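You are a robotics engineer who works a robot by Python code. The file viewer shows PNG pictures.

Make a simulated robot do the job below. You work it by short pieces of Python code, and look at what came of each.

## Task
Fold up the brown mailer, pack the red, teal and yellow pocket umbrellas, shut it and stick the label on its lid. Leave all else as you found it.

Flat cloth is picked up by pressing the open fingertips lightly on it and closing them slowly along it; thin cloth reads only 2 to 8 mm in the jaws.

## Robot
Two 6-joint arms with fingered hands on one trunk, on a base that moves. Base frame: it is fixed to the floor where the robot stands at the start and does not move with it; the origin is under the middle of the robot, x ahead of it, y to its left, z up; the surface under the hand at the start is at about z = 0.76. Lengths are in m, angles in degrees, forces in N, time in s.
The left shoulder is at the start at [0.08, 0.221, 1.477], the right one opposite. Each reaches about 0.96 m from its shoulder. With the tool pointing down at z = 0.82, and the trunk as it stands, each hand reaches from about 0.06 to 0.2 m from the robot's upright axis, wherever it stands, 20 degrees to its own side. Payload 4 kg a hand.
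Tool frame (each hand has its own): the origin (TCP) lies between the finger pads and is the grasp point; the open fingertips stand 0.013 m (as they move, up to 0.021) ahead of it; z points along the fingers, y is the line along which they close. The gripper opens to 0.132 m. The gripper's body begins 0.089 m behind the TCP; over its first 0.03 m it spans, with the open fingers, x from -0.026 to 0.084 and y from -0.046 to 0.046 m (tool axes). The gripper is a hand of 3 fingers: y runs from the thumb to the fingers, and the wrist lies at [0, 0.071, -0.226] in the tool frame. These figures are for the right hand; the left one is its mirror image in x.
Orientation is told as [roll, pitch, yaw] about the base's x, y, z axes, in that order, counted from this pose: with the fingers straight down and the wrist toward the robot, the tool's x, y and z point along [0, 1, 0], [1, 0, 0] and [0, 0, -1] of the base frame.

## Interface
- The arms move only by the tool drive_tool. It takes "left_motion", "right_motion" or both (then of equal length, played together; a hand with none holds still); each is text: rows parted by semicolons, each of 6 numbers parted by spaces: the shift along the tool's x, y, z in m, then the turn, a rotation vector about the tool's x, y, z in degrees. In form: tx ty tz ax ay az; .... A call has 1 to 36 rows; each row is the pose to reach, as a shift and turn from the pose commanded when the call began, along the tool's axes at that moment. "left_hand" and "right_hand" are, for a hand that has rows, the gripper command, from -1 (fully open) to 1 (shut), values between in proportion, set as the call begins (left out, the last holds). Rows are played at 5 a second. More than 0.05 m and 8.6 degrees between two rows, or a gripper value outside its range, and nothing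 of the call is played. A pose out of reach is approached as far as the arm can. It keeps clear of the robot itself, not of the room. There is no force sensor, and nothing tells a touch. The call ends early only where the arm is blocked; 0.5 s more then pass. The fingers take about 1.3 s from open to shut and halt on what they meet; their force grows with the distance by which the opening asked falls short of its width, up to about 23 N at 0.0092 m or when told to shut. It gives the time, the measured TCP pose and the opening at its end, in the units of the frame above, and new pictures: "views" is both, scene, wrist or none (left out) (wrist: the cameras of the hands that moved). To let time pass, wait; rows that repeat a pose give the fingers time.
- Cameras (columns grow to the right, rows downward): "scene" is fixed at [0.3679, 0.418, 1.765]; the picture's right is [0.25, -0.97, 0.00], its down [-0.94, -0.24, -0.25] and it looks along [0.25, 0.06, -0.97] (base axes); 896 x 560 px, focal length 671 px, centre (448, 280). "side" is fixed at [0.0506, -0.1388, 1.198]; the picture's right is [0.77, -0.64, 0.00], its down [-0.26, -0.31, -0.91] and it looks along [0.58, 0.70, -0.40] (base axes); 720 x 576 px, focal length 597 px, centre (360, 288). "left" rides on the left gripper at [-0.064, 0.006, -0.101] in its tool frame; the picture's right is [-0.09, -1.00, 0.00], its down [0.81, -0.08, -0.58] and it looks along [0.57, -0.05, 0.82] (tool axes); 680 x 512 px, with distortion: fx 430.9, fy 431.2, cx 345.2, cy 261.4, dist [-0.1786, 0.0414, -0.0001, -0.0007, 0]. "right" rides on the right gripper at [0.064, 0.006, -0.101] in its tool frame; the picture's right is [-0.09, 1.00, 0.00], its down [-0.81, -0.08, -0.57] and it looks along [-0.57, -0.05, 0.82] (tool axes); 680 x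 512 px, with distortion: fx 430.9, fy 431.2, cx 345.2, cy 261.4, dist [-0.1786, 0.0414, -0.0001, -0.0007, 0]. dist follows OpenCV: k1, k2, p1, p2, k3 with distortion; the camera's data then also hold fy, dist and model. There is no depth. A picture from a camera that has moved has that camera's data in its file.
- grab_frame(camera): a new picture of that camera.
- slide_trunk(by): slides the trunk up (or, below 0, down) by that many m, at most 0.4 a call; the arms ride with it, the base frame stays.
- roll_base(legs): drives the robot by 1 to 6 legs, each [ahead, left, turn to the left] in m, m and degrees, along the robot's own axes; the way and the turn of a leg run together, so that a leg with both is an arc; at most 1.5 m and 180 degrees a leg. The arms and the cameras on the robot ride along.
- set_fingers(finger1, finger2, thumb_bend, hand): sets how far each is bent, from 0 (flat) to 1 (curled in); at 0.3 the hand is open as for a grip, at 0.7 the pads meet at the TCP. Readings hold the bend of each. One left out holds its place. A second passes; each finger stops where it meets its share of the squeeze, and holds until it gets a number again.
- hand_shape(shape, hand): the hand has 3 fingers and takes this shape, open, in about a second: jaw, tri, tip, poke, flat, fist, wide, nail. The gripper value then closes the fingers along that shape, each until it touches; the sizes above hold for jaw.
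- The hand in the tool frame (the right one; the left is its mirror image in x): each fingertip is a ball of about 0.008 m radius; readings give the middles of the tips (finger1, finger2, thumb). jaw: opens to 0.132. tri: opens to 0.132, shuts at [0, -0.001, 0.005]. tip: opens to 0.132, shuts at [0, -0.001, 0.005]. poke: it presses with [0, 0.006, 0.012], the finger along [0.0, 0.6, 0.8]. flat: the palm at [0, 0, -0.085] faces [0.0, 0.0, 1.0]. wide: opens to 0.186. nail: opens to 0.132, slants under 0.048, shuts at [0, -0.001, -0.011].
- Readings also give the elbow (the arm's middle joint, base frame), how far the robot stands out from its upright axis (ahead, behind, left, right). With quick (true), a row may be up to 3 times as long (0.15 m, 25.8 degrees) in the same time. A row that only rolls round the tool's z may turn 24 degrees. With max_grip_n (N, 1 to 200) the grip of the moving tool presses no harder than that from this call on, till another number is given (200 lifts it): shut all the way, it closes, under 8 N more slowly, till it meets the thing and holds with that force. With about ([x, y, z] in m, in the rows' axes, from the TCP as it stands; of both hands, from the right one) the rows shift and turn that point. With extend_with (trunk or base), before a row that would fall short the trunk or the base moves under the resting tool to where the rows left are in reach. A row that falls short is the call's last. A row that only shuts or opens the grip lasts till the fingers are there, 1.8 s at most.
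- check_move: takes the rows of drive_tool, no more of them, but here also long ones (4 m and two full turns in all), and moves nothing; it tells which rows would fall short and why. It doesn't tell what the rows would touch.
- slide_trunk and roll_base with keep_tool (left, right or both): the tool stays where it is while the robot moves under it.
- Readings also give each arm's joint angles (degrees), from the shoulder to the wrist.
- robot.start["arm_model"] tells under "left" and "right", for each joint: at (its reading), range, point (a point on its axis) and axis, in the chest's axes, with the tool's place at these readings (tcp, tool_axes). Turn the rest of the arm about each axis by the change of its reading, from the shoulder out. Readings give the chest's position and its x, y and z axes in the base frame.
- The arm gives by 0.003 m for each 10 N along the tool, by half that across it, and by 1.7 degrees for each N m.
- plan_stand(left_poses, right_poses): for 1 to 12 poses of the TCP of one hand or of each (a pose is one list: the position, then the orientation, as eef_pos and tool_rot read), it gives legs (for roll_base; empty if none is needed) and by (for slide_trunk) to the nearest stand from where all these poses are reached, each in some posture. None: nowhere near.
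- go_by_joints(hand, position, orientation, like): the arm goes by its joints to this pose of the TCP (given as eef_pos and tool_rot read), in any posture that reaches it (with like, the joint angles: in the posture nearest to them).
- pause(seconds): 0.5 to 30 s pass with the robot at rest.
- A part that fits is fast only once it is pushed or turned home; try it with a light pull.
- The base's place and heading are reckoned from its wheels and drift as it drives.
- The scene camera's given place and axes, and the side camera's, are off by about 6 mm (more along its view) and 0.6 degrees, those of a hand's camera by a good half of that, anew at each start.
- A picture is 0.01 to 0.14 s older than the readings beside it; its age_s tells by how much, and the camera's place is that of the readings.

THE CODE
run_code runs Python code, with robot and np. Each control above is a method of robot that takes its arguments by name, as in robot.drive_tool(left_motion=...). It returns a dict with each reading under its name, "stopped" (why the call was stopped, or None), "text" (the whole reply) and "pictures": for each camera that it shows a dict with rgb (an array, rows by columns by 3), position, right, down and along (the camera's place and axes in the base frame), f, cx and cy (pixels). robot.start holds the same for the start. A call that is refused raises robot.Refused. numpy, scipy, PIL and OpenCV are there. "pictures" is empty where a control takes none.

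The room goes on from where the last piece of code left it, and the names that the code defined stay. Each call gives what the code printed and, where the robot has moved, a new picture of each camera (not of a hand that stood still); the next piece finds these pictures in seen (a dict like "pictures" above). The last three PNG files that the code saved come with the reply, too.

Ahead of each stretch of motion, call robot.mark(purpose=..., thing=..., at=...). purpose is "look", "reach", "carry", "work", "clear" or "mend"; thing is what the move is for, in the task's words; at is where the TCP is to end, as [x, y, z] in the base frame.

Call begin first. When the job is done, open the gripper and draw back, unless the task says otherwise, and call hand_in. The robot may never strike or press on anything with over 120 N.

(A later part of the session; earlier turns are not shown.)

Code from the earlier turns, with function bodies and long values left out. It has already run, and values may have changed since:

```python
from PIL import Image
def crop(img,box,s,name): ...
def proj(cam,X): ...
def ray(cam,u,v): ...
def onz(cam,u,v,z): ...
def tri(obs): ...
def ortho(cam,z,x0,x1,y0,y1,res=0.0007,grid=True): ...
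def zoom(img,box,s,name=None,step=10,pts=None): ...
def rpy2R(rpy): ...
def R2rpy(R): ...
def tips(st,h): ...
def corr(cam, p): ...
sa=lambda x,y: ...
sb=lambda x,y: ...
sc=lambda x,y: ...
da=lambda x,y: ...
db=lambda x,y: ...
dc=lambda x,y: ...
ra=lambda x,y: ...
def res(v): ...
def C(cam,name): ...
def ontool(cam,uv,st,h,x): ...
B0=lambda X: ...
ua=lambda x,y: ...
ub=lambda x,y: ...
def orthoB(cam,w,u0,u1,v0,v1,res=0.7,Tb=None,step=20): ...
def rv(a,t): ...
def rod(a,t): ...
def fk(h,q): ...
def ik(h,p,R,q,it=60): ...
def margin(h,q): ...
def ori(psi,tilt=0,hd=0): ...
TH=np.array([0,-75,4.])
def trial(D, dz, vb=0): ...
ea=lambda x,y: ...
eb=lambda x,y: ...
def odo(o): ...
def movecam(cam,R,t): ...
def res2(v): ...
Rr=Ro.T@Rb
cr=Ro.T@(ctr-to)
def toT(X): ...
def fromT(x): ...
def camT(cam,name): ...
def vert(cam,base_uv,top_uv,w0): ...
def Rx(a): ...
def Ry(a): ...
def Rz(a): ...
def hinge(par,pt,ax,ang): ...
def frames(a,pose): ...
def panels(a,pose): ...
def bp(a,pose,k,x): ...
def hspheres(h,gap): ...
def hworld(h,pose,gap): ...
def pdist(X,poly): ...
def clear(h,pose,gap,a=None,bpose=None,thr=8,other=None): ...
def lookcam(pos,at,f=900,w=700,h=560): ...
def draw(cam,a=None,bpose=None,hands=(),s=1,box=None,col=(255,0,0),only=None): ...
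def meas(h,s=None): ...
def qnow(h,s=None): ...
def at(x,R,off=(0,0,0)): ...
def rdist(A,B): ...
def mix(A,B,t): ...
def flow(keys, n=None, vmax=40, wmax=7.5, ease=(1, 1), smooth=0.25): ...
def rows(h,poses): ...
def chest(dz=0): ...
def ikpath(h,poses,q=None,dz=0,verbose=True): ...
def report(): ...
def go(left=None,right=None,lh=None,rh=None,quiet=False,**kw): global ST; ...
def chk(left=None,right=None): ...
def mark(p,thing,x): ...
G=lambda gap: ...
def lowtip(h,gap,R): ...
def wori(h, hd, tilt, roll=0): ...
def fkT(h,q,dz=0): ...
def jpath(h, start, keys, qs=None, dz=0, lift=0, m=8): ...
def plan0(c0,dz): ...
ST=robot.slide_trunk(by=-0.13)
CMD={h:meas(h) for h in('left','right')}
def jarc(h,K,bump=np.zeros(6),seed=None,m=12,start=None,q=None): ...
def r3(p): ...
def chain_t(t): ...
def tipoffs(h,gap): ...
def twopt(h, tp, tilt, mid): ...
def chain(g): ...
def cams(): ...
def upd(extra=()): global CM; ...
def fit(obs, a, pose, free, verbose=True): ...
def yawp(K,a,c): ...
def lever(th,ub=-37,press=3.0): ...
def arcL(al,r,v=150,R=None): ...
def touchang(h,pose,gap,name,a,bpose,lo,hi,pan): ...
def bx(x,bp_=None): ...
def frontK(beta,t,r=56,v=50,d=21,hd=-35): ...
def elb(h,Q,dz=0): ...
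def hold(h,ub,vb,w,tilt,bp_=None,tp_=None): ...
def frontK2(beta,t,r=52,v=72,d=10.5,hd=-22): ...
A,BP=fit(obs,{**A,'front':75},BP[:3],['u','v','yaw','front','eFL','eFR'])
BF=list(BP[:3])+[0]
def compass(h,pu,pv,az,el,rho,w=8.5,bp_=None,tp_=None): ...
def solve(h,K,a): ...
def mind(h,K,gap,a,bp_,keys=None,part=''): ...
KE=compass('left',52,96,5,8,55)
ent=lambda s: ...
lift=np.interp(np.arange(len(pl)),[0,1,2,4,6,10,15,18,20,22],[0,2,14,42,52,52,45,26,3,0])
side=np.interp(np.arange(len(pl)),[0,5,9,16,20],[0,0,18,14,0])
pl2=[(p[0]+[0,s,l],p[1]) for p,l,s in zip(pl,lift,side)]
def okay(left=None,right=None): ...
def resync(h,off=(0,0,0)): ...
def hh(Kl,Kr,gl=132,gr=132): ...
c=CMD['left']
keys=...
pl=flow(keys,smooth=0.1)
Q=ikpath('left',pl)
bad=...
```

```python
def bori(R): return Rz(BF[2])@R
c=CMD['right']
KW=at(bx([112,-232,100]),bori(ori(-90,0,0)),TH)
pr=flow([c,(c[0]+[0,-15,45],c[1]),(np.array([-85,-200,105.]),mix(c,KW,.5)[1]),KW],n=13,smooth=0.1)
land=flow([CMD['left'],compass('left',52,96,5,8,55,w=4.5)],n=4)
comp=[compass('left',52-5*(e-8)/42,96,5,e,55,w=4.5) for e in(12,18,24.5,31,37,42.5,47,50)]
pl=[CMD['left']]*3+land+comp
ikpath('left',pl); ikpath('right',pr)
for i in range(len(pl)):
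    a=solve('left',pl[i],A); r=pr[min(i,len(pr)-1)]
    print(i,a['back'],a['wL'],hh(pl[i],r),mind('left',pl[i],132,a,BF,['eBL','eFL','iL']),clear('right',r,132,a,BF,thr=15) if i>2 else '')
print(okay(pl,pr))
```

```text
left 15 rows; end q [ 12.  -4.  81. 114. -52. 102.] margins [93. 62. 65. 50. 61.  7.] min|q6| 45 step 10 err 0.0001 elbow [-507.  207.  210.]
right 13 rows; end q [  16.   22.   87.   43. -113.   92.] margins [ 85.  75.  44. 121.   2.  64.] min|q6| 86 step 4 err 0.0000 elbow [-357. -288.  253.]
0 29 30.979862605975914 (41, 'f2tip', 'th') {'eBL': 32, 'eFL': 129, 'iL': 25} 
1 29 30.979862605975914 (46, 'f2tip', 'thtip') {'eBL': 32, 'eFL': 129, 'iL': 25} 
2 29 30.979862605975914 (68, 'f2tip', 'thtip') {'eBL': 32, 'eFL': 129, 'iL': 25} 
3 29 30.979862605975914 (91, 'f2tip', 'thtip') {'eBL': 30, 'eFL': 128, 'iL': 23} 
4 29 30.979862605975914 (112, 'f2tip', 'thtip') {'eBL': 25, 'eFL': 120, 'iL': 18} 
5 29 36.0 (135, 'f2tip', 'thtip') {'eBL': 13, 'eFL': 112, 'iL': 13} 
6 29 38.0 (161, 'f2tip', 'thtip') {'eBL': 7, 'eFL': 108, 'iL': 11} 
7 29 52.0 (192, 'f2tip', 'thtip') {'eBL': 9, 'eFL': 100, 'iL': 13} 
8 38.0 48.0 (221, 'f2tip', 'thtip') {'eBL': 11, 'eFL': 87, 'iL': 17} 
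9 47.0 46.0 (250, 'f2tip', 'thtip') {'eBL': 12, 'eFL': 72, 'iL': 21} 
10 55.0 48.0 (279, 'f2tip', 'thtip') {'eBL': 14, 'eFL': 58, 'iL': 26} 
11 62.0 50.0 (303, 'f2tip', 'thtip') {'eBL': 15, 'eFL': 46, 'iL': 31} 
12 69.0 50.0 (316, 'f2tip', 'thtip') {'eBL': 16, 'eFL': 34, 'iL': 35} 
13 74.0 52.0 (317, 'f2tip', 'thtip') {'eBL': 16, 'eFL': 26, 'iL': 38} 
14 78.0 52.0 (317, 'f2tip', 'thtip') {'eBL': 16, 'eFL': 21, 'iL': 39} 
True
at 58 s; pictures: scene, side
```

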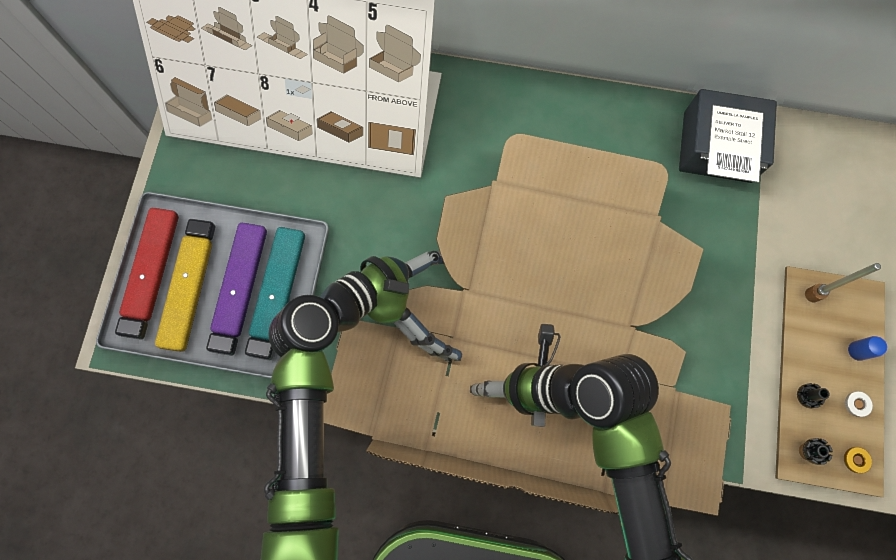

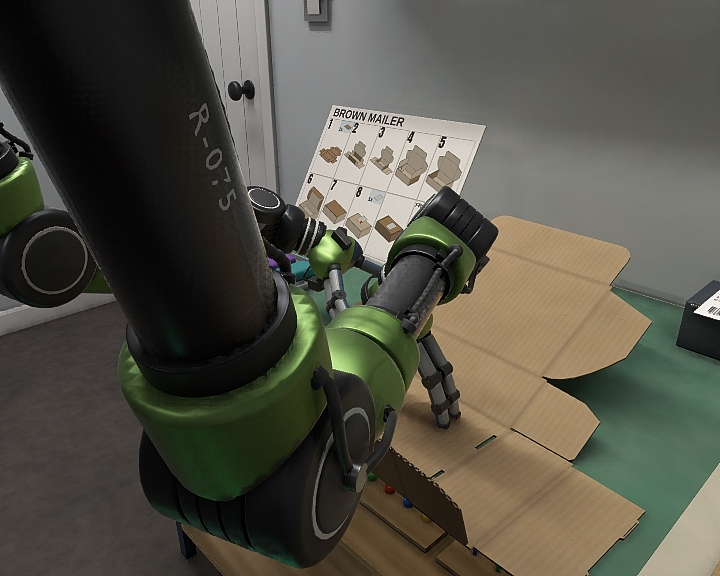

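```python
KW=at(bx([114,-232,95]),bori(ori(-100,3,0)),TH)
pr=flow([c,(c[0]+[0,-15,45],c[1]),(np.array([-85,-200,105.]),mix(c,KW,.5)[1]),KW],n=12,smooth=0.1); ikpath('right',pr)
pl=[CMD['left']]*3+land+[compass('left',52-5*(e-8)/42,96,5,e,55,w=4.0) for e in(11,16,21.5,26,29)]
mark('work','brown mailer back wall',pl[-1][0]); go(pl,pr); print(np.array(ST['left_fingertips'])*1000)
```

```text
right 12 rows; end q [  17.   17.   94.   43. -106.   99.] margins [ 85.  74.  42. 121.   8.  64.] min|q6| 86 step 4 err 0.0001 elbow [-389. -280.  238.]
left tcp [-11.9  91.9  52.4] off [-0.1 -2.2  5.4] rot off 0.9 gap 132.0 q [ 10.   1.  83.  86. -45. 139.] tips [[-74.0, 89.4, 10.6], [-81.6, 75.8, 28.7], [57.0, 94.2, 80.8]]
right tcp [ -43.  -316.4   98.8] off [ 0.3 -3.8  0.5] rot off 0.3 gap 131.5 q [  17.   16.   95.   43. -107.   98.] tips [[-47.6, -391.0, 94.2], [-71.6, -384.6, 92.7], [-26.3, -243.5, 95.1]]
t 61.6 stopped None chest z 1.3461
[[-11.9  73.8   5.3]
 [ 12.   74.3   4.9]
 [ -0.2 -74.4   3.6]]
at 62 s; pictures: scene, right, left, side
```

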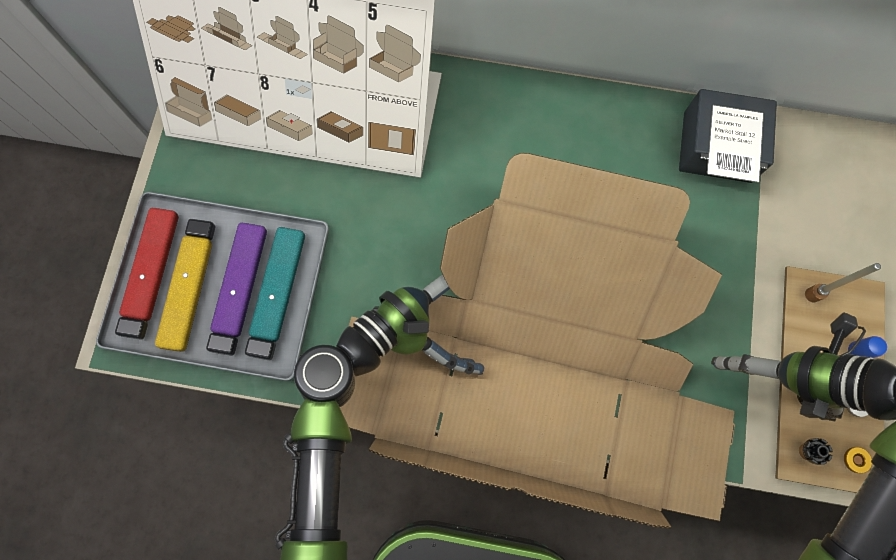

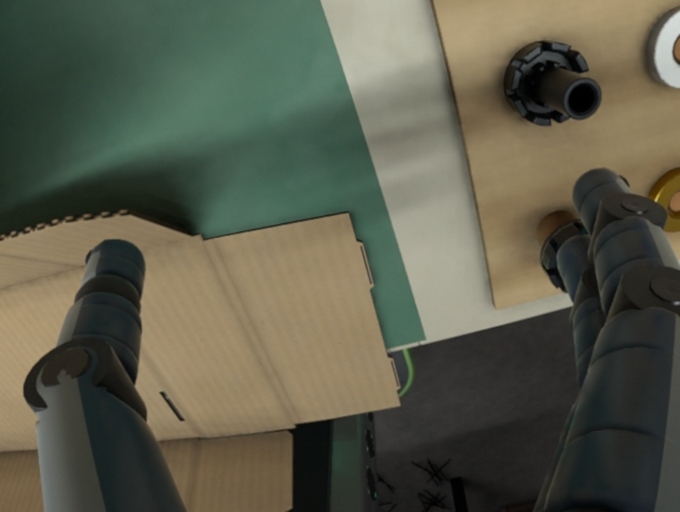

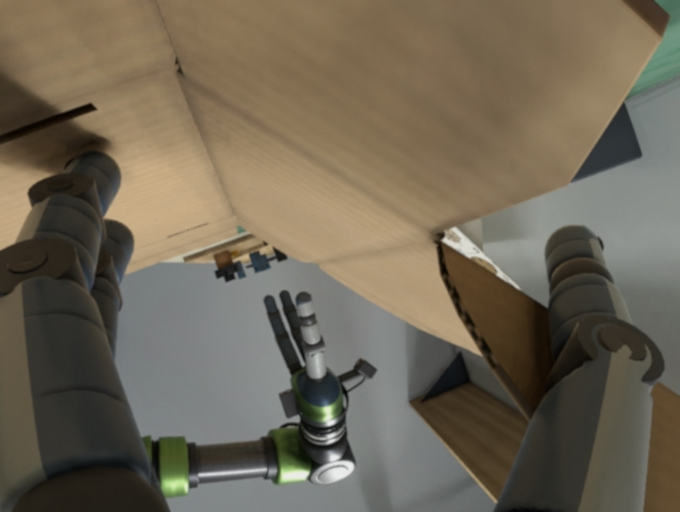

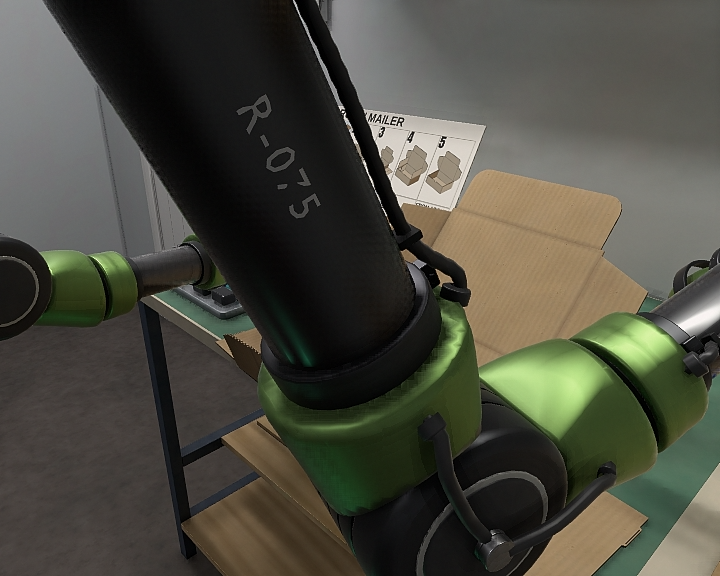

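```python
upd()
obs=[('scene','base',(-45,125),(439,424)),('scene','base',(45,-125),(618.3,405.5)),('scene','base',(-45,-125),(606.7,467)),('scene','iR',(79,-293),(734.5,411)),('scene','iR',(-79,-293),(723,520.5)),('scene','wR',(298.5,-189.7),(721.5,275)),('scene','eFR',(-145,-208),(669.5,526.5)),('scene','eFL',(-145,208),(370,449))]
A,BP=fit(obs,{**A,'back':52},BP[:3],['u','v','yaw','back','front'])
pl=[compass('left',52-5*(e-8)/42,96,5,e,55,w=3.5) for e in(32,37,42.5,47,50,51.5)]
go(left=pl)
```

```text
{'u': np.float64(-130.3), 'v': np.float64(-8.8), 'yaw': np.float64(-4.0), 'back': np.float64(50.7), 'front': np.float64(73.1)} res [0.6 0.1 0.6 0.6 3.1 1.6 1.7 0.7]
left tcp [-36.4  93.7  71.9] off [-0.8  0.1  5.3] rot off 0.8 gap 131.9 q [ 12.  -5.  83. 114. -52. 102.] tips [[-75.5, 90.9, 10.9], [-91.6, 77.7, 23.1], [16.2, 95.9, 124.7]]
right tcp [ -43.  -316.2   98.6] off [ 0.3 -3.6  0.3] rot off 0.3 gap 131.5 q [  17.   16.   95.   43. -107.   98.] tips [[-47.6, -390.8, 94.0], [-71.6, -384.4, 92.5], [-26.3, -243.3, 94.9]]
t 63.4 stopped None chest z 1.3461
at 63 s; pictures: scene, left, side
```

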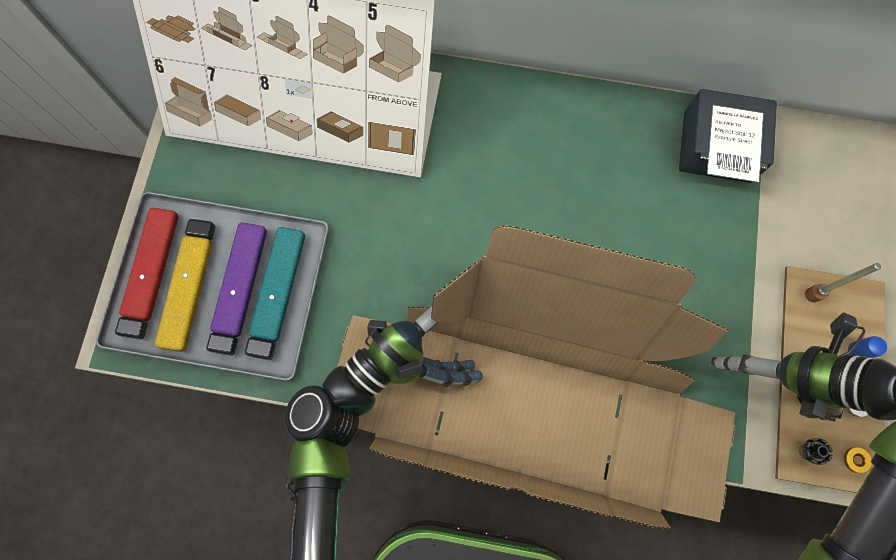

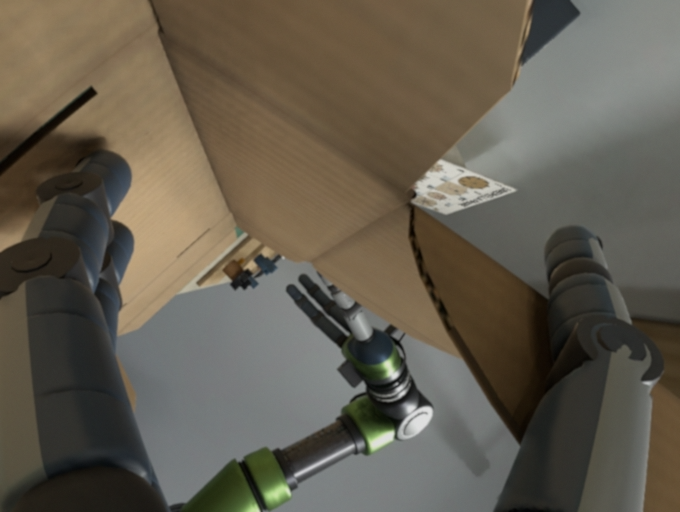

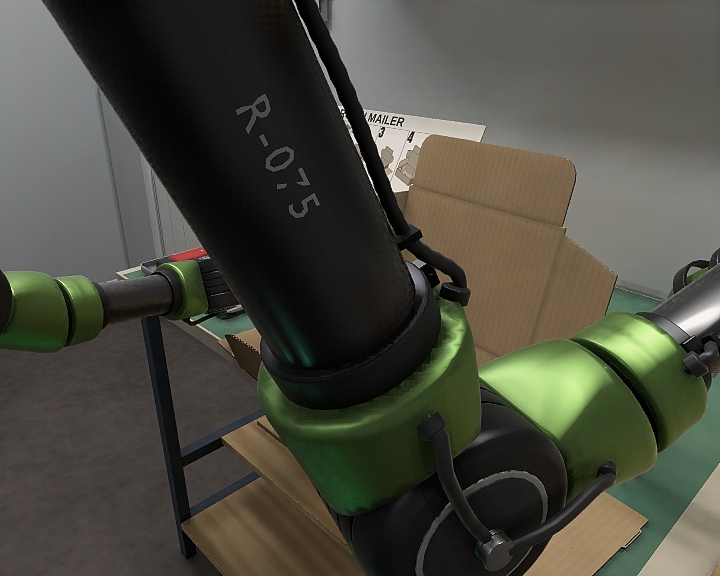

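```python
upd(['right'])
obs=[('scene','base',(-45,125),(439,423.5)),('scene','base',(45,-125),(618.7,405.7)),('scene','base',(-45,-125),(607,467.3)),('scene','iR',(79,-293),(734.7,411)),('scene','wR',(298.5,-189.7),(728,329.5)),('side','wR',(298.5,-189.7),(617,274)),('scene','eBR',(145,-208),(694,380.5)),('scene','wL',(298.5,189.7),(433,295)),('side','lid',(329,-120.5),(566.5,227.5))]
A,BP=fit(obs,{**A,'back':75,'wL':50},BP[:3],['u','v','yaw','back','lid','wL']); BFL=BF; BF=list(BP[:3])+[0]
Image.fromarray(draw(CM['right'],A,BP,s=2)).save('a.png'); Image.fromarray(draw(CM['scene'],A,BP,s=3,box=(300,200,750,560))).save('c.png')
def earK(h,wall,om,rho=55,hh_=30,d=10,psi=-90,tilt=0,a=None):
    # thumb ball on the outer face of an ear folded by om
    s=1 if h=='left' else -1; k='e'+wall+('L' if s>0 else 'R'); a={**(a or A),k:om}
    x=bp(a,BF,k,[(85+hh_)*(1 if wall=='B' else -1),s*(127.5+rho),-d])
    return at(x,bori(ori(-psi*s,tilt,0)),TH)
kb=[(0,-92,0,22),(20,-92,0,10),(50,-92,5,10),(90,-92,15,10),(120,-92,22,10),(145,-92,28,10),(170,-92,35,10)]
for om,psi,t,d in kb:
    K=earK('right','B',om,d=d,psi=psi,tilt=t); print(om,(K[0]+K[1]@TH).round(0),ikpath('right',[K],verbose=False)[-1].round(0),touchang('right',K,132,'eBR',A,BF,-30,om+30,['eBR']),clear('right',K,132,{**A,'eBR':om},BF,thr=14),hh(meas('left'),K)[0])
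```

```text
{'u': np.float64(-129.5), 'v': np.float64(-8.8), 'yaw': np.float64(-4.4), 'back': np.float64(78.5), 'lid': np.float64(-5.0), 'wL': np.float64(49.0)} res [0.1 0.4 0.3 0.4 0.4 0.8 0.2 0.4 0.4]
0 [ -31. -199.   25.] [  12.   17.   82.   40. -101.   91.] -2.0 eBR/th:1 eBR/thtip:13 267
20 [ -62. -197.   31.] [  12.   12.   90.   41. -104.   93.] 25.0 eBR/th:-6 eBR/thtip:1 260
50 [ -87. -183.   37.] [  12.    5.  100.   41. -101.   92.] 51.0 eBR/th:-2 eBR/thtip:1 245
90 [-103. -149.   40.] [  8.  -4. 109.  41. -91.  89.] 88.0 eBR/thtip:1 eBR/th:2 211
120 [ -99. -120.   40.] [  3.  -8. 112.  40. -82.  87.] 118.0 eBR/thtip:1 eBR/th:3 182
145 [ -84. -101.   37.] [ -1. -10. 111.  40. -73.  84.] 144.0 eBR/thtip:1 eBR/th:3 163
170 [-64. -89.  33.] [ -3. -10. 108.  40. -64.  79.] 169.0 back/thtip:9 back/th:13 eBR/thtip:0 eBR/th:4 iR/f2tip:13 153
at 63 s; pictures: a.png, c.png
```

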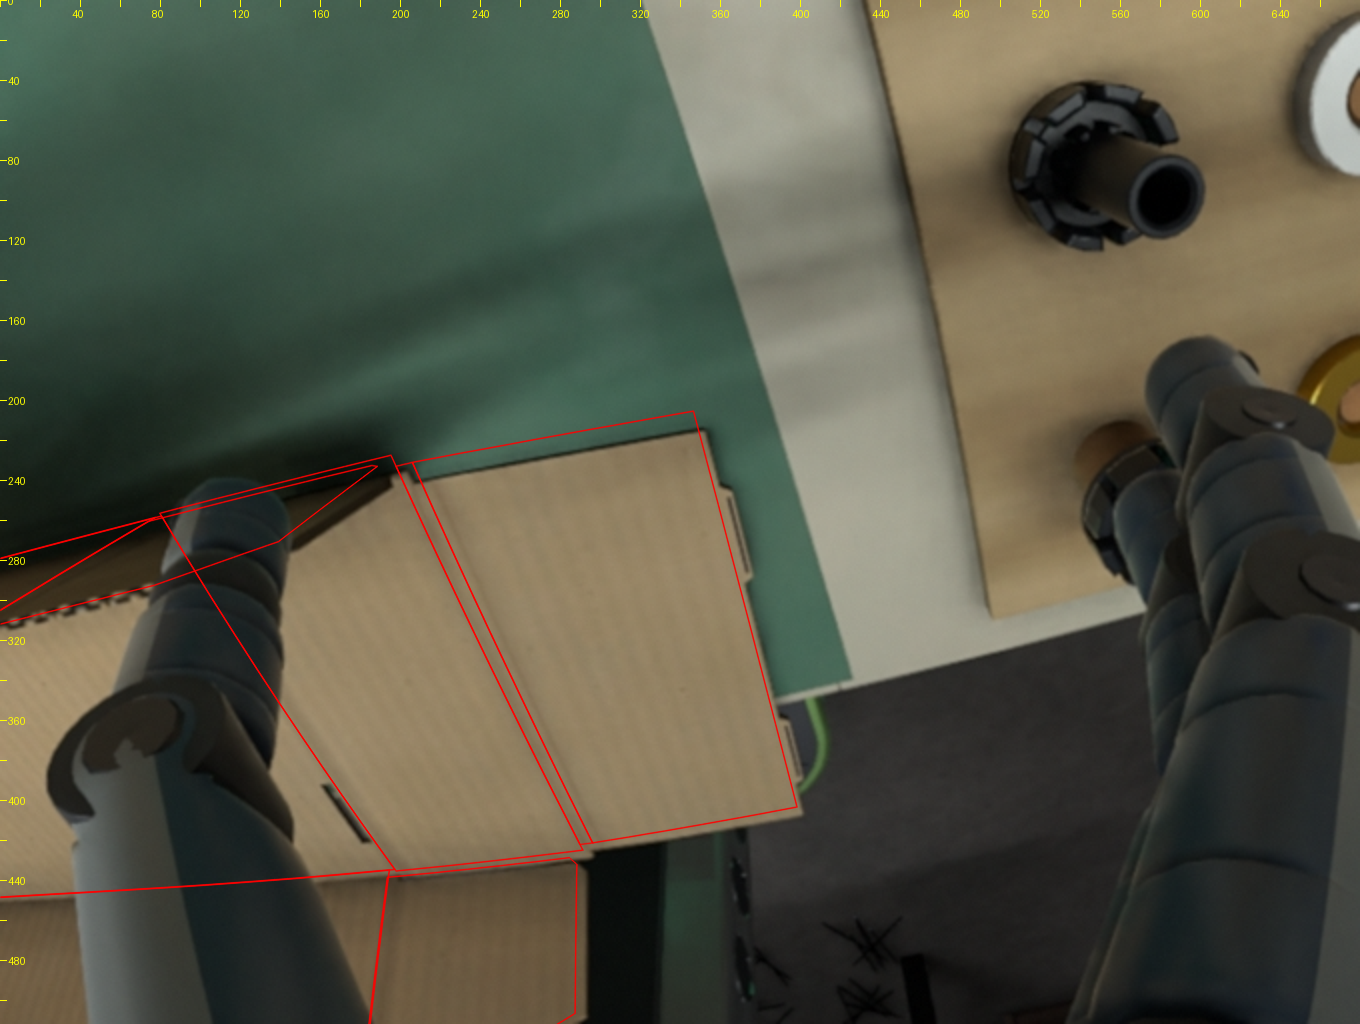

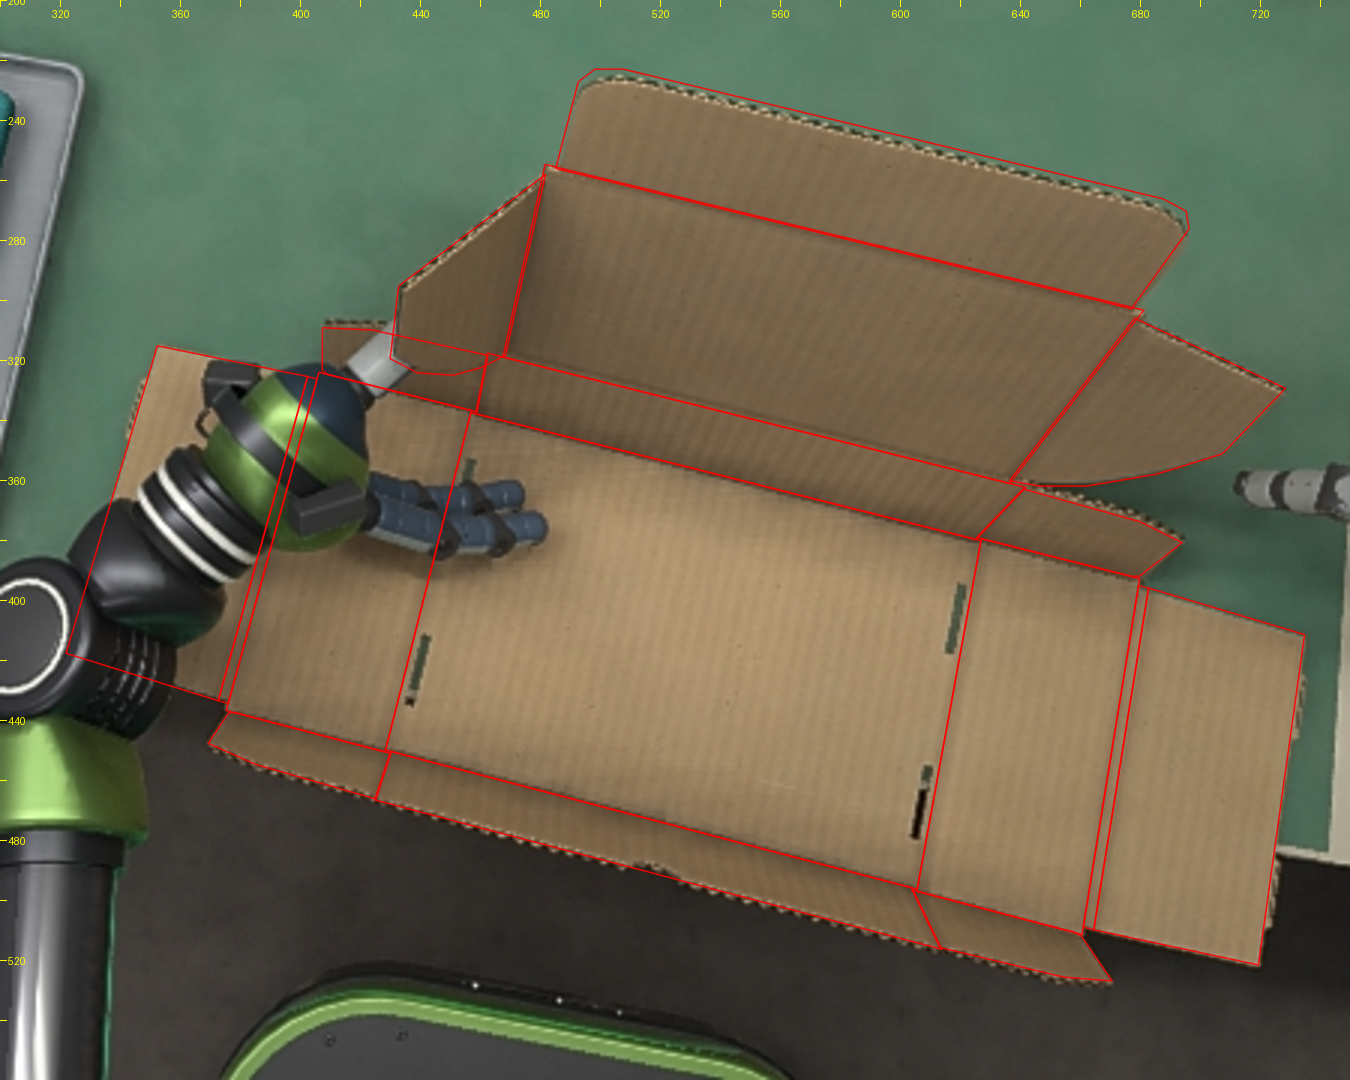

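```python
print(proj(CM['scene'],toT(tips(ST,'right'))[2]),proj(CM['scene'],toT(tips(ST,'left'))[1]))
A.update(back=77,lid=-3)
kb=[(0,-94,0,28,57),(12,-93,0,14,56),(30,-92,2,10,55),(50,-92,5,10,55),(70,-92,10,10,55),(90,-92,15,10,55),(112,-92,21,10,55),(135,-92,26,10,55)]
keys=[CMD['right']]+[earK('right','B',om,rho=r,hh_=32,d=d,psi=psi,tilt=t) for om,psi,t,d,r in kb]
pr=flow(keys,vmax=26,smooth=0.04); ikpath('right',pr)
print([clear('right',p,132,A,BF,thr=6) for p in pr[:5]])
if okay(right=pr): mark('work','brown mailer ear',pr[-1][0]); go(right=pr)
```

```text
[719.2181974  363.76385843] [475.75514303 376.92264107]
right 11 rows; end q [  1.  -9. 112.  40. -77.  85.] margins [ 91.  57.  35. 122.   9.  74.] min|q6| 77 step 8 err 0.0000 elbow [-548. -237.  208.]
['', 'gears/f1tip:6 gears/f2tip:6', 'gears/f1tip:3 gears/f1:3', '', 'eBR/th:-10 eBR/thtip:-6']
left tcp [-34.4  92.5  73.7] off [ 1.2 -1.   7.1] rot off 0.8 gap 131.6 q [ 12.  -4.  83. 114. -52. 102.] tips [[-75.2, 90.7, 10.8], [-89.5, 76.4, 24.9], [18.2, 94.9, 126.5]]
right tcp [-100.6 -182.7   44.9] off [-1.2 -0.5  1. ] rot off 0.1 gap 130.7 q [  1. -10. 112.  40. -77.  85.] tips [[-95.4, -257.4, 44.8], [-117.4, -254.0, 33.7], [-90.3, -107.1, 43.1]]
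t 66.2 stopped None chest z 1.3472
at 66 s; pictures: scene, right, side
```

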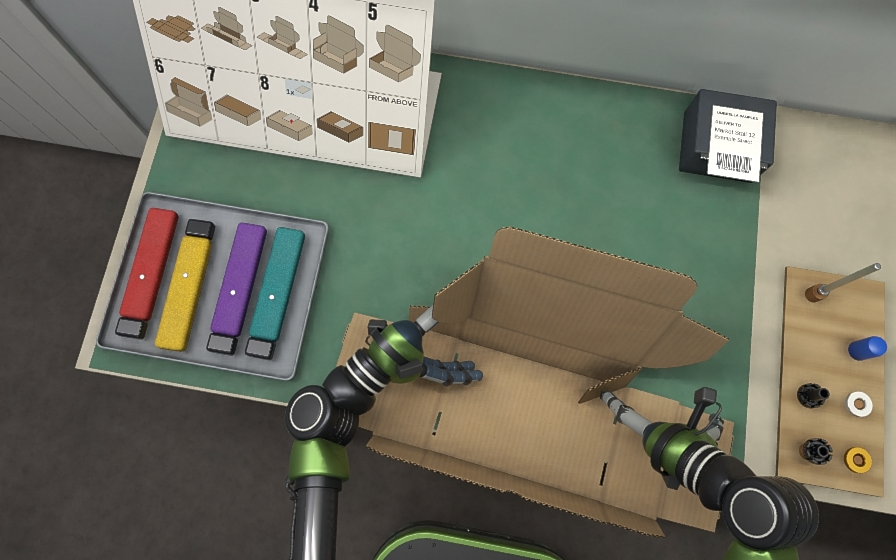

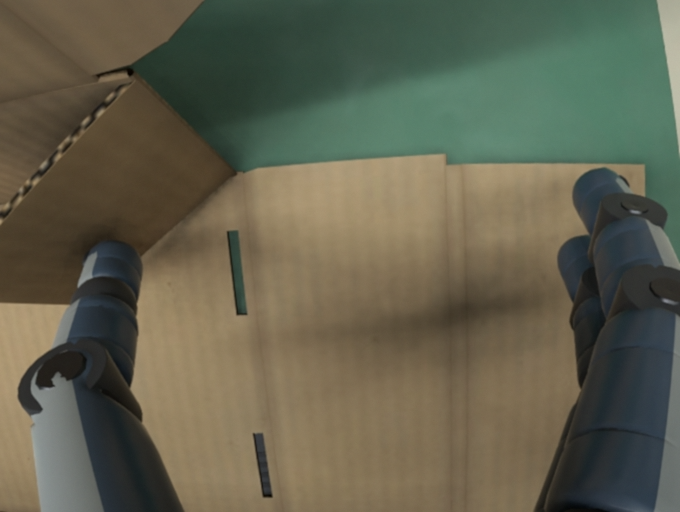

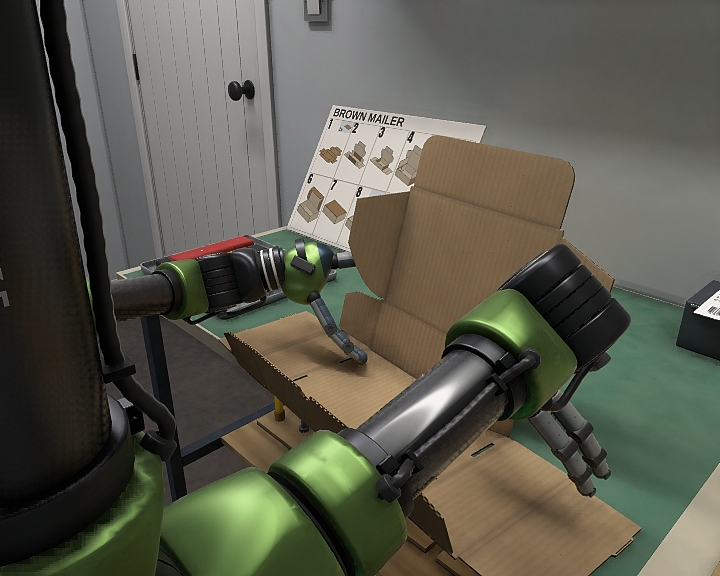

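```python
upd(['left'])
obs=[('scene','base',(-45,125),(437.2,423)),('scene','base',(-45,-125),(603.3,474)),('scene','iR',(79,-293),(734,422)),('scene','iL',(79,293),(355,313.5)),('scene','wR',(298.5,-189.7),(727.5,339)),('scene','eFR',(-145,-208),(663.5,535)),('scene','eFL',(-145,208),(366,447)),
('right','base',(45,-125),(237,272.5)),('right','base',(-45,-125),(262.5,465)),('right','iR',(79,-293),(645,164)),('right','oR',(86,-210),(445,154)),('scene','eBR',(145,-208),(590,388)),('right','eBR',(161,-127.5),(133,78))]
A,BP=fit(obs,{**A,'eBR':130},BP[:3],['u','v','yaw','back','front','eBR']); BF=list(BP[:3])+[0]
Image.fromarray(draw(CM['right'],A,BP,[('right',meas('right'),132)],s=2)).save('a.png'); Image.fromarray(draw(CM['scene'],A,BP,[('right',meas('right'),132)],s=4,box=(480,320,760,560))).save('c.png')
```

```text
{'u': np.float64(-138.2), 'v': np.float64(-8.1), 'yaw': np.float64(-6.8), 'back': np.float64(76.3), 'front': np.float64(75.4), 'eBR': np.float64(147.6)} res [2.5 2.4 4.  0.2 4.3 3.4 2.1 0.9 2.3 1.7 1.8 4.3 3.8]
at 66 s; pictures: a.png, c.png
```

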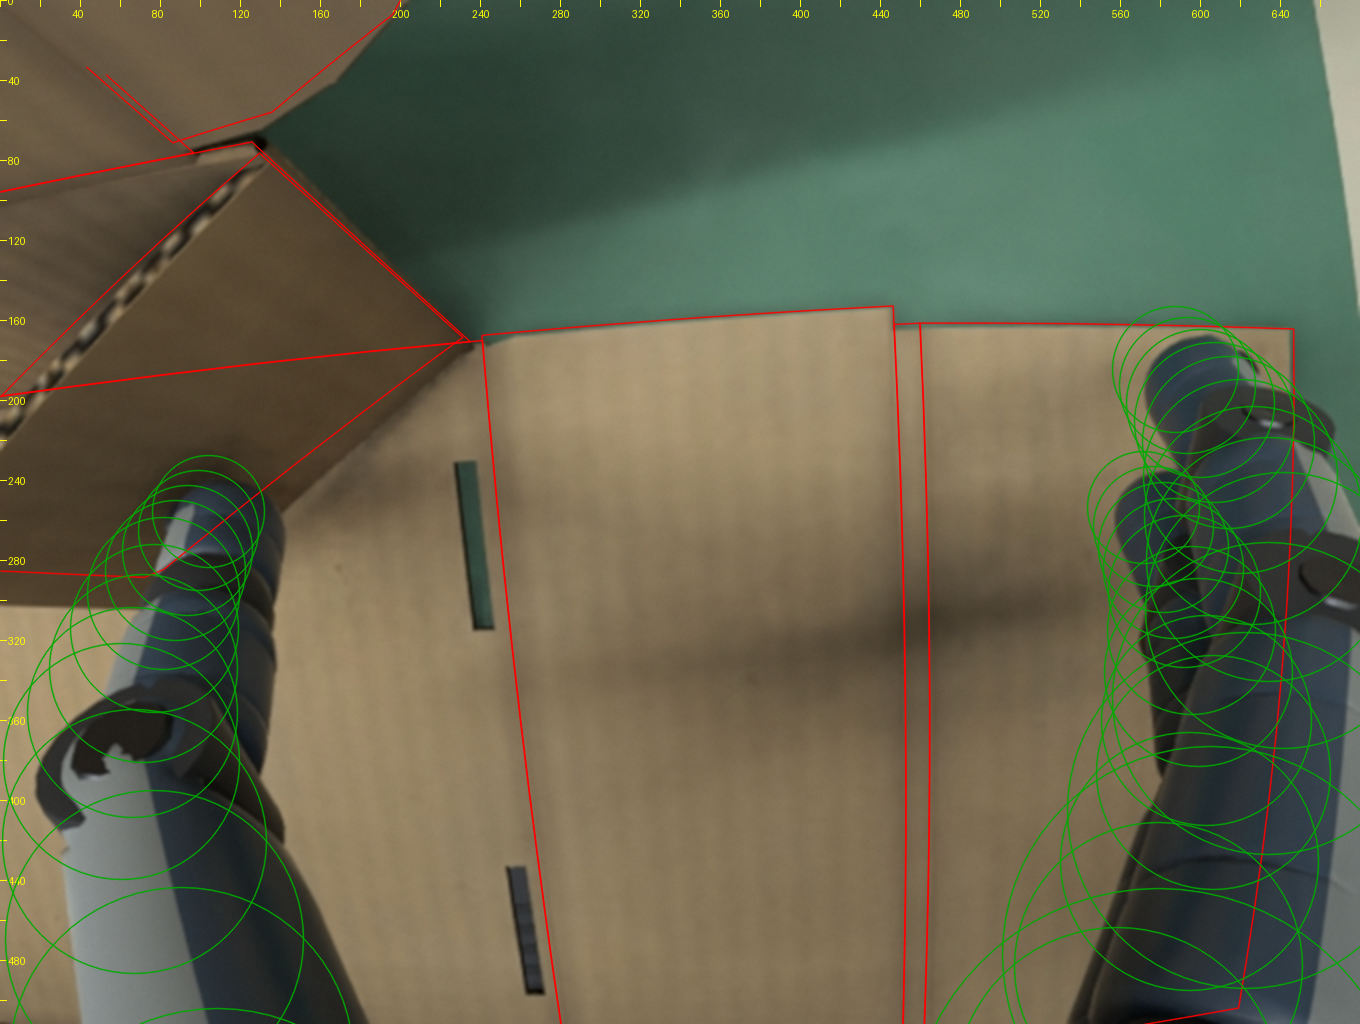

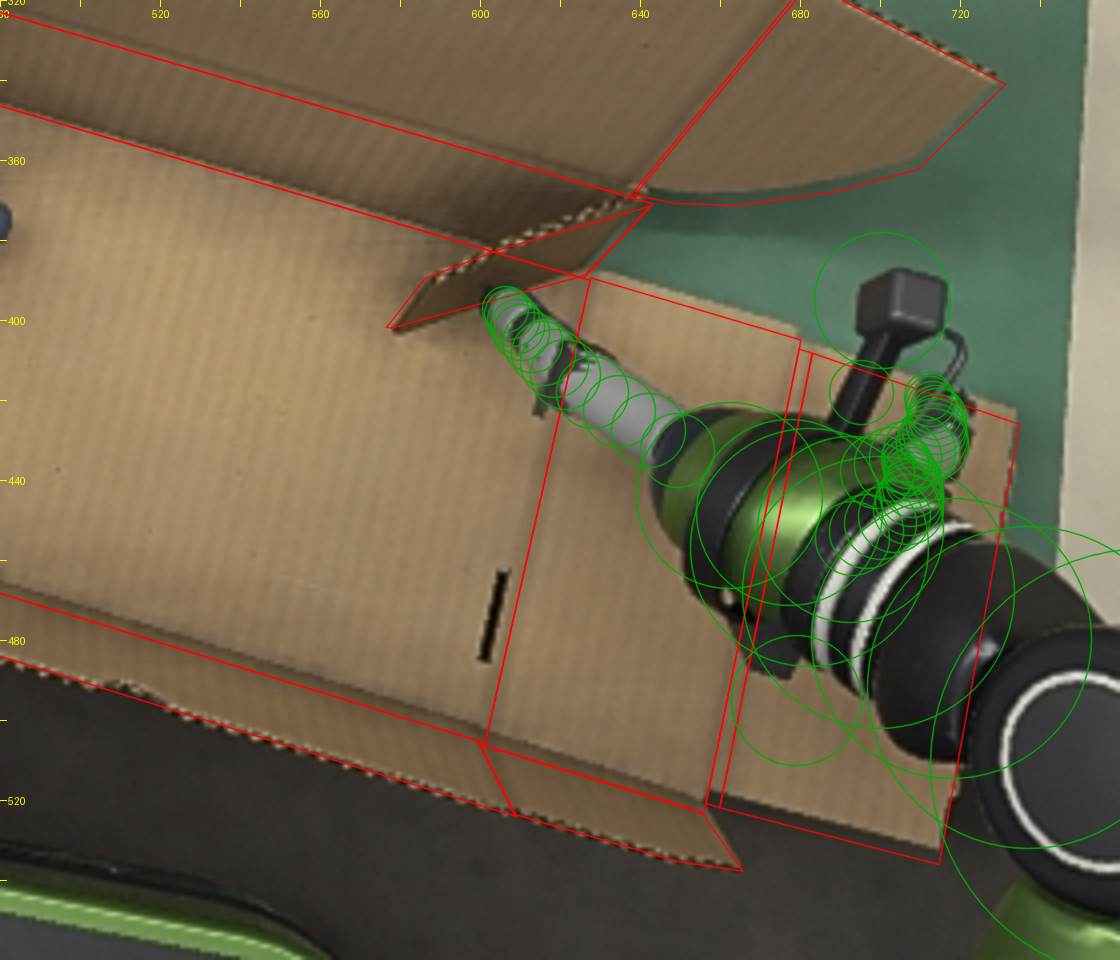

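```python
def shiftT(d):
    global cr
    d=np.array(d,float); cr=cr-Rr@d/1000
    for h in CMD: CMD[h]=(CMD[h][0]+d,CMD[h][1])
shiftT([3.5,-1,0]); CM=cams()
A,BP=fit(obs,A,BP[:3],['u','v','yaw','back','front','eBR']); BF=list(BP[:3])+[0]
K=earK('right','B',156,rho=55,hh_=32,d=10,psi=-90,tilt=30); print(K[0]-CMD['right'][0])
go(right=flow([CMD['right'],K],n=2))
```

```text
{'u': np.float64(-135.1), 'v': np.float64(-9.1), 'yaw': np.float64(-6.7), 'back': np.float64(76.4), 'front': np.float64(72.2), 'eBR': np.float64(145.9)} res [1.2 1.6 2.3 1.9 4.6 3.6 2.  0.4 2.6 1.5 1.5 2.6 3.9]
[ 2.11688181 11.8720483  -1.97668779]
left tcp [-30.7  91.4  73.6] off [ 1.4 -1.2  7. ] rot off 0.8 gap 131.4 q [ 12.  -4.  83. 114. -52. 102.] tips [[-71.4, 89.4, 10.6], [-85.7, 75.2, 24.7], [21.8, 93.9, 126.5]]
right tcp [ -94.2 -174.2   41.5] off [-0.4 -2.8 -0.5] rot off 0.3 gap 131.9 q [ -2. -11. 112.  38. -71.  83.] tips [[-89.5, -248.9, 43.5], [-110.7, -245.7, 30.8], [-83.2, -99.5, 37.2]]
t 67.4 stopped None chest z 1.3472
at 67 s; pictures: scene, right, side
```

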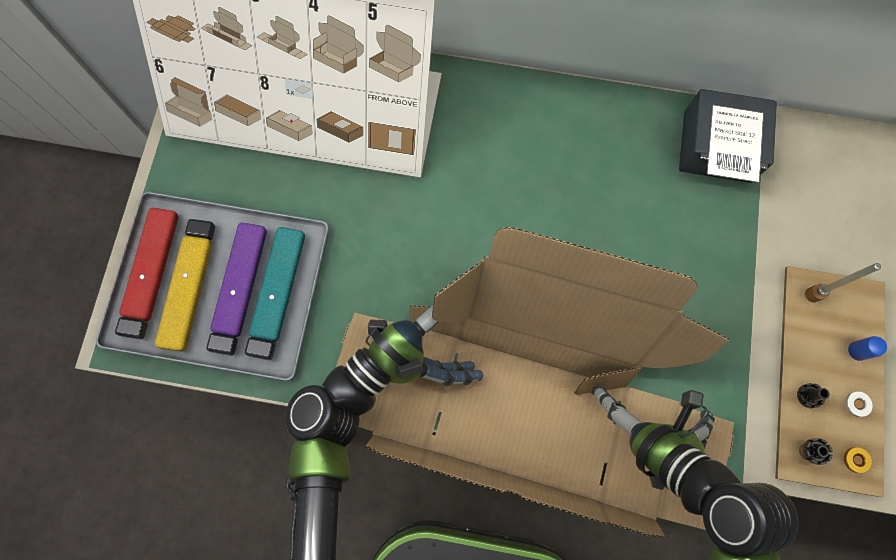

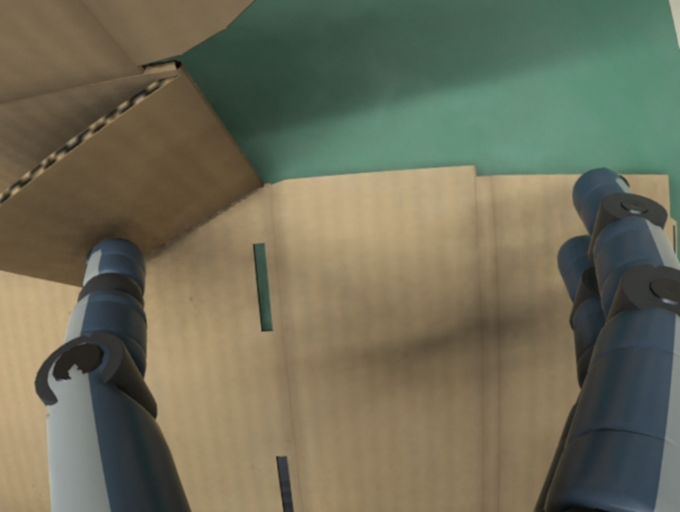

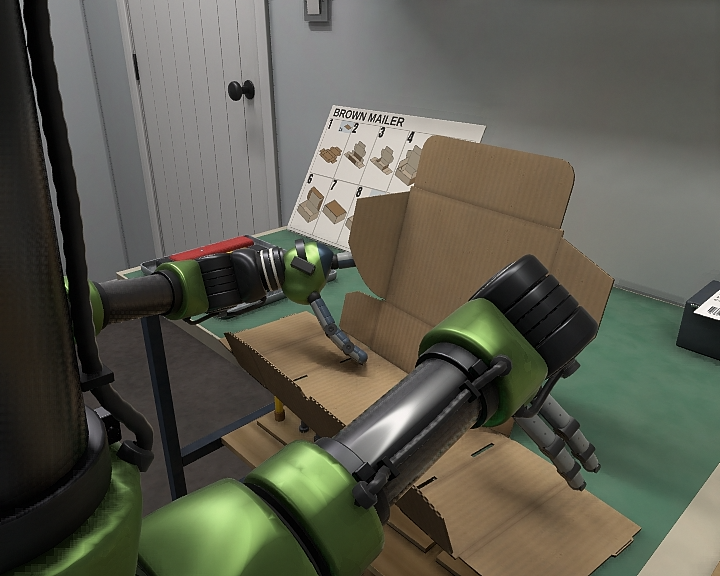

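```python
p1=[earK('right','B',om,rho=55,hh_=32,d=10,psi=-90,tilt=t) for om,t in((165,32),(172,34),(174,34))]
KF=earK('right','F',0,rho=56,hh_=30,d=32,psi=-90,tilt=22)
up=lambda K,d:(K[0]+np.array(d,float),K[1])
keys=[p1[-1],earK('right','B',140,hh_=34,d=12,tilt=28),earK('right','B',105,hh_=40,d=14,tilt=24),earK('right','B',78,hh_=55,d=22,tilt=22),at(bx([-40,-182,108]),KF[1],TH),at(bx([-135,-184,104]),KF[1],TH),KF]
p2=flow(keys,vmax=32,smooth=0.06); Q=ikpath('right',p1+p2); print(elb('right',Q)[0][:,1].round(0))
print([clear('right',p,132,{**A,'eBR':93},BF,thr=10) for p in p2[3:]])
if okay(right=p1+p2):
    go(right=p1,quiet=True); print((meas('right')[0]-CMD['right'][0]).round(1))
    mark('reach','brown mailer ear',KF[0]); go(right=p2)
```

```text
right 17 rows; end q [ 26. -35. 127.  44. -89.  62.] margins [ 79.  30.   6. 119.  16.  87.] min|q6| 65 step 8 err 0.0000 elbow [-688. -155.  257.]
[-241. -241. -241. -241. -239. -236. -236. -232. -224. -215. -201. -184.
 -162. -149. -151. -154. -155.]
['', '', '', '', '', '', '', '', '', '', '']
right hand would fall short: row 12, 13, 14, 15, 16, 17 (row 12: the arm would meet the robot's body; short by 0.026 m and 0.0 degrees; the last pose is in reach with the trunk moved by 0.2 m; with extend_with the robot looks for a place from which the rows are in reach)
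right fingertips at the last pose, as now bent (base frame): [[0.325, -0.023, 0.785], [0.303, -0.021, 0.776], [0.32, 0.127, 0.78]]
at 67 s; pictures: scene, side
```

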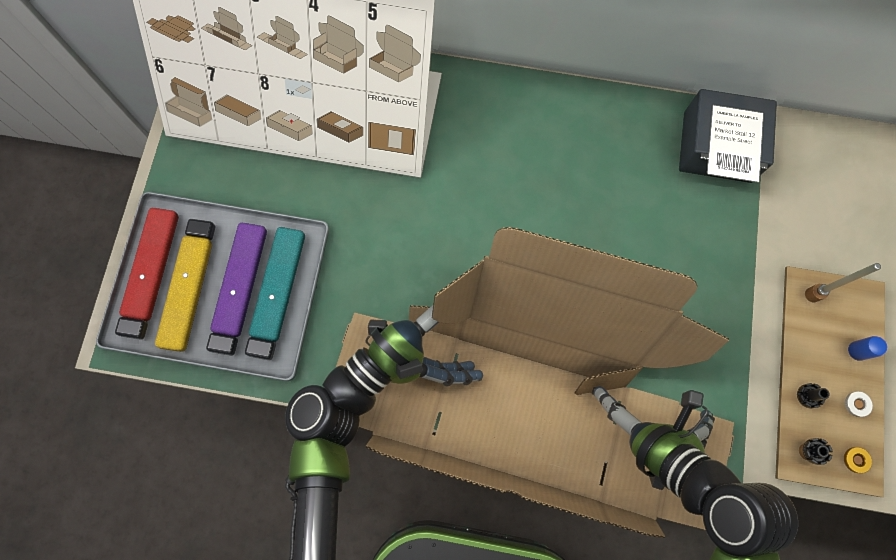

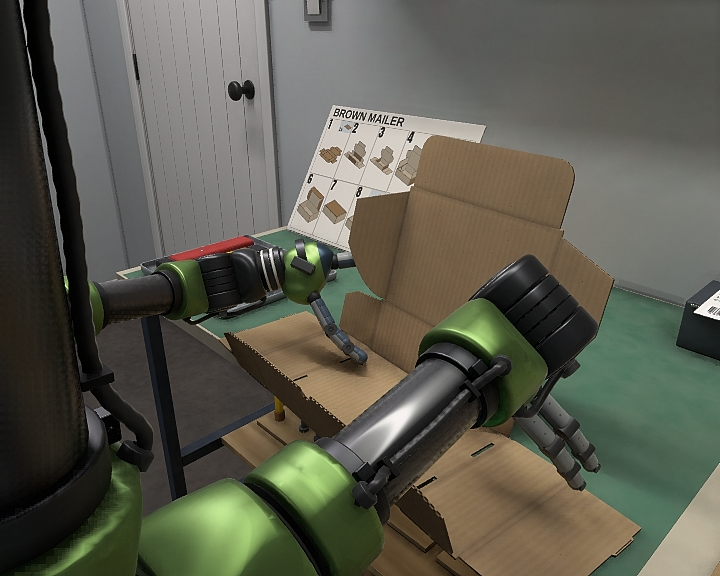

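```python
def scan(items,back,dz=0):
    for n,h,K in items:
        K2=(K[0]+[back,0,0],K[1]); q=ikpath(h,[K2],q=[15,0,90,50,-80,60],dz=dz,verbose=False); E,_=elb(h,q,dz); p,R=fkT(h,q[0],dz)
        print('  %-10s'%n,q[0].round(0),'elbow lat %.0f'%abs(E[0][1]+15),'err %.0f'%np.linalg.norm(p-K2[0]))
items=[('FR0','right',KF),('FRover','right',at(bx([-135,-184,104]),KF[1],TH)),('sideR','right',at(bx([-75,-255,-14]),bori(wori('right',15,55,6)),TH)),('sideR2','right',at(bx([-100,-255,-14]),bori(wori('right',20,55,6)),TH)),
 ('sideRup','right',at(bx([-45,-145,140]),bori(ori(-90,35,30)),TH)),('pinchR','right',at(bx([-40,-128,35]),bori(ori(-90,5,0)))),('hookL','left',CMD['left']),
 ('BL0','left',at([-135+120,185,28],ori(96,4,0),TH)),('FL0','left',at([-135-125,185,22],ori(90,22,0),TH))]
for back,dz in((90,0),(120,0),(140,0),(120,0.05)): print(back,dz); scan(items,back,dz)
```

```text
90 0
  FR0        [ 17. -21. 119.  43. -86.  73.] elbow lat 194 err 0
  FRover     [ 17. -21. 133.  44. -97.  83.] elbow lat 194 err 0
  sideR      [ 39. -13.  96.  60. -91.  11.] elbow lat 192 err 0
  sideR2     [ 42. -13.  96.  58. -98.   7.] elbow lat 190 err 0
  sideRup    [ 18. -10. 119.  62. -91.  78.] elbow lat 215 err 0
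  pinchR     [ -6.   3. 101.  38. -89. 105.] elbow lat 219 err 0
  hookL      [ 10.  11.  63. 119. -52.  95.] elbow lat 234 err 0
  BL0        [ 14.  33.  58.  41. -92.  83.] elbow lat 269 err 0
  FL0        [ 27. -14. 114.  45. -99.  63.] elbow lat 194 err 0
120 0
  FR0        [ 15. -17. 116.  43. -86.  75.] elbow lat 205 err 0
  FRover     [ 15. -16. 130.  43. -97.  85.] elbow lat 206 err 0
  sideR      [ 36. -10.  93.  60. -89.  13.] elbow lat 209 err 0
  sideR2     [ 38. -10.  93.  59. -95.   9.] elbow lat 207 err 0
  sideRup    [ 17.  -6. 115.  61. -89.  79.] elbow lat 225 err 0
  pinchR     [ -6.   7.  96.  38. -89. 104.] elbow lat 216 err 0
  hookL      [  9.  17.  55. 120. -53.  92.] elbow lat 238 err 0
  BL0        [ 13.  39.  46.  41. -87.  80.] elbow lat 273 err 0
  FL0        [ 25.  -9. 110.  45. -97.  65.] elbow lat 207 err 0
140 0
  FR0        [ 14. -14. 113.  42. -86.  76.] elbow lat 211 err 0
  FRover     [ 14. -13. 127.  43. -97.  86.] elbow lat 212 err 0
  sideR      [ 34.  -7.  91.  60. -87.  14.] elbow lat 218 err 0
  sideR2     [ 36.  -8.  91.  59. -93.  11.] elbow lat 217 err 0
  sideRup    [ 16.  -3. 112.  61. -88.  79.] elbow lat 230 err 0
  pinchR     [ -6.  10.  92.  38. -88. 104.] elbow lat 215 err 0
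  hookL      [  9.  21.  49. 122. -53.  90.] elbow lat 241 err 0
  BL0        [ 13.  46.  34.  41. -83.  77.] elbow lat 277 err 0
  FL0        [ 23.  -7. 107.  45. -96.  66.] elbow lat 215 err 0
120 0.05
  FR0        [ 15. -17. 107.  43. -80.  69.] elbow lat 205 err 0
  FRover     [ 15. -18. 123.  43. -90.  79.] elbow lat 202 err 0
  sideR      [ 36.  -7.  82.  61. -84.   6.] elbow lat 218 err 0
  sideR2     [ 38.  -8.  82.  59. -91.   2.] elbow lat 217 err 0
  sideRup    [ 17.  -7. 108.  62. -85.  71.] elbow lat 222 err 0
  pinchR     [ -6.   7.  88.  38. -82.  99.] elbow lat 217 err 0
  hookL      [  9.  24.  34. 128. -60.  79.] elbow lat 244 err 0
  BL0        [ 13.  45.  26.  42. -77.  71.] elbow lat 279 err 0
  FL0        [ 24.  -9. 101.  45. -91.  60.] elbow lat 207 err 0
at 67 s; pictures: none, as the robot has not moved
```

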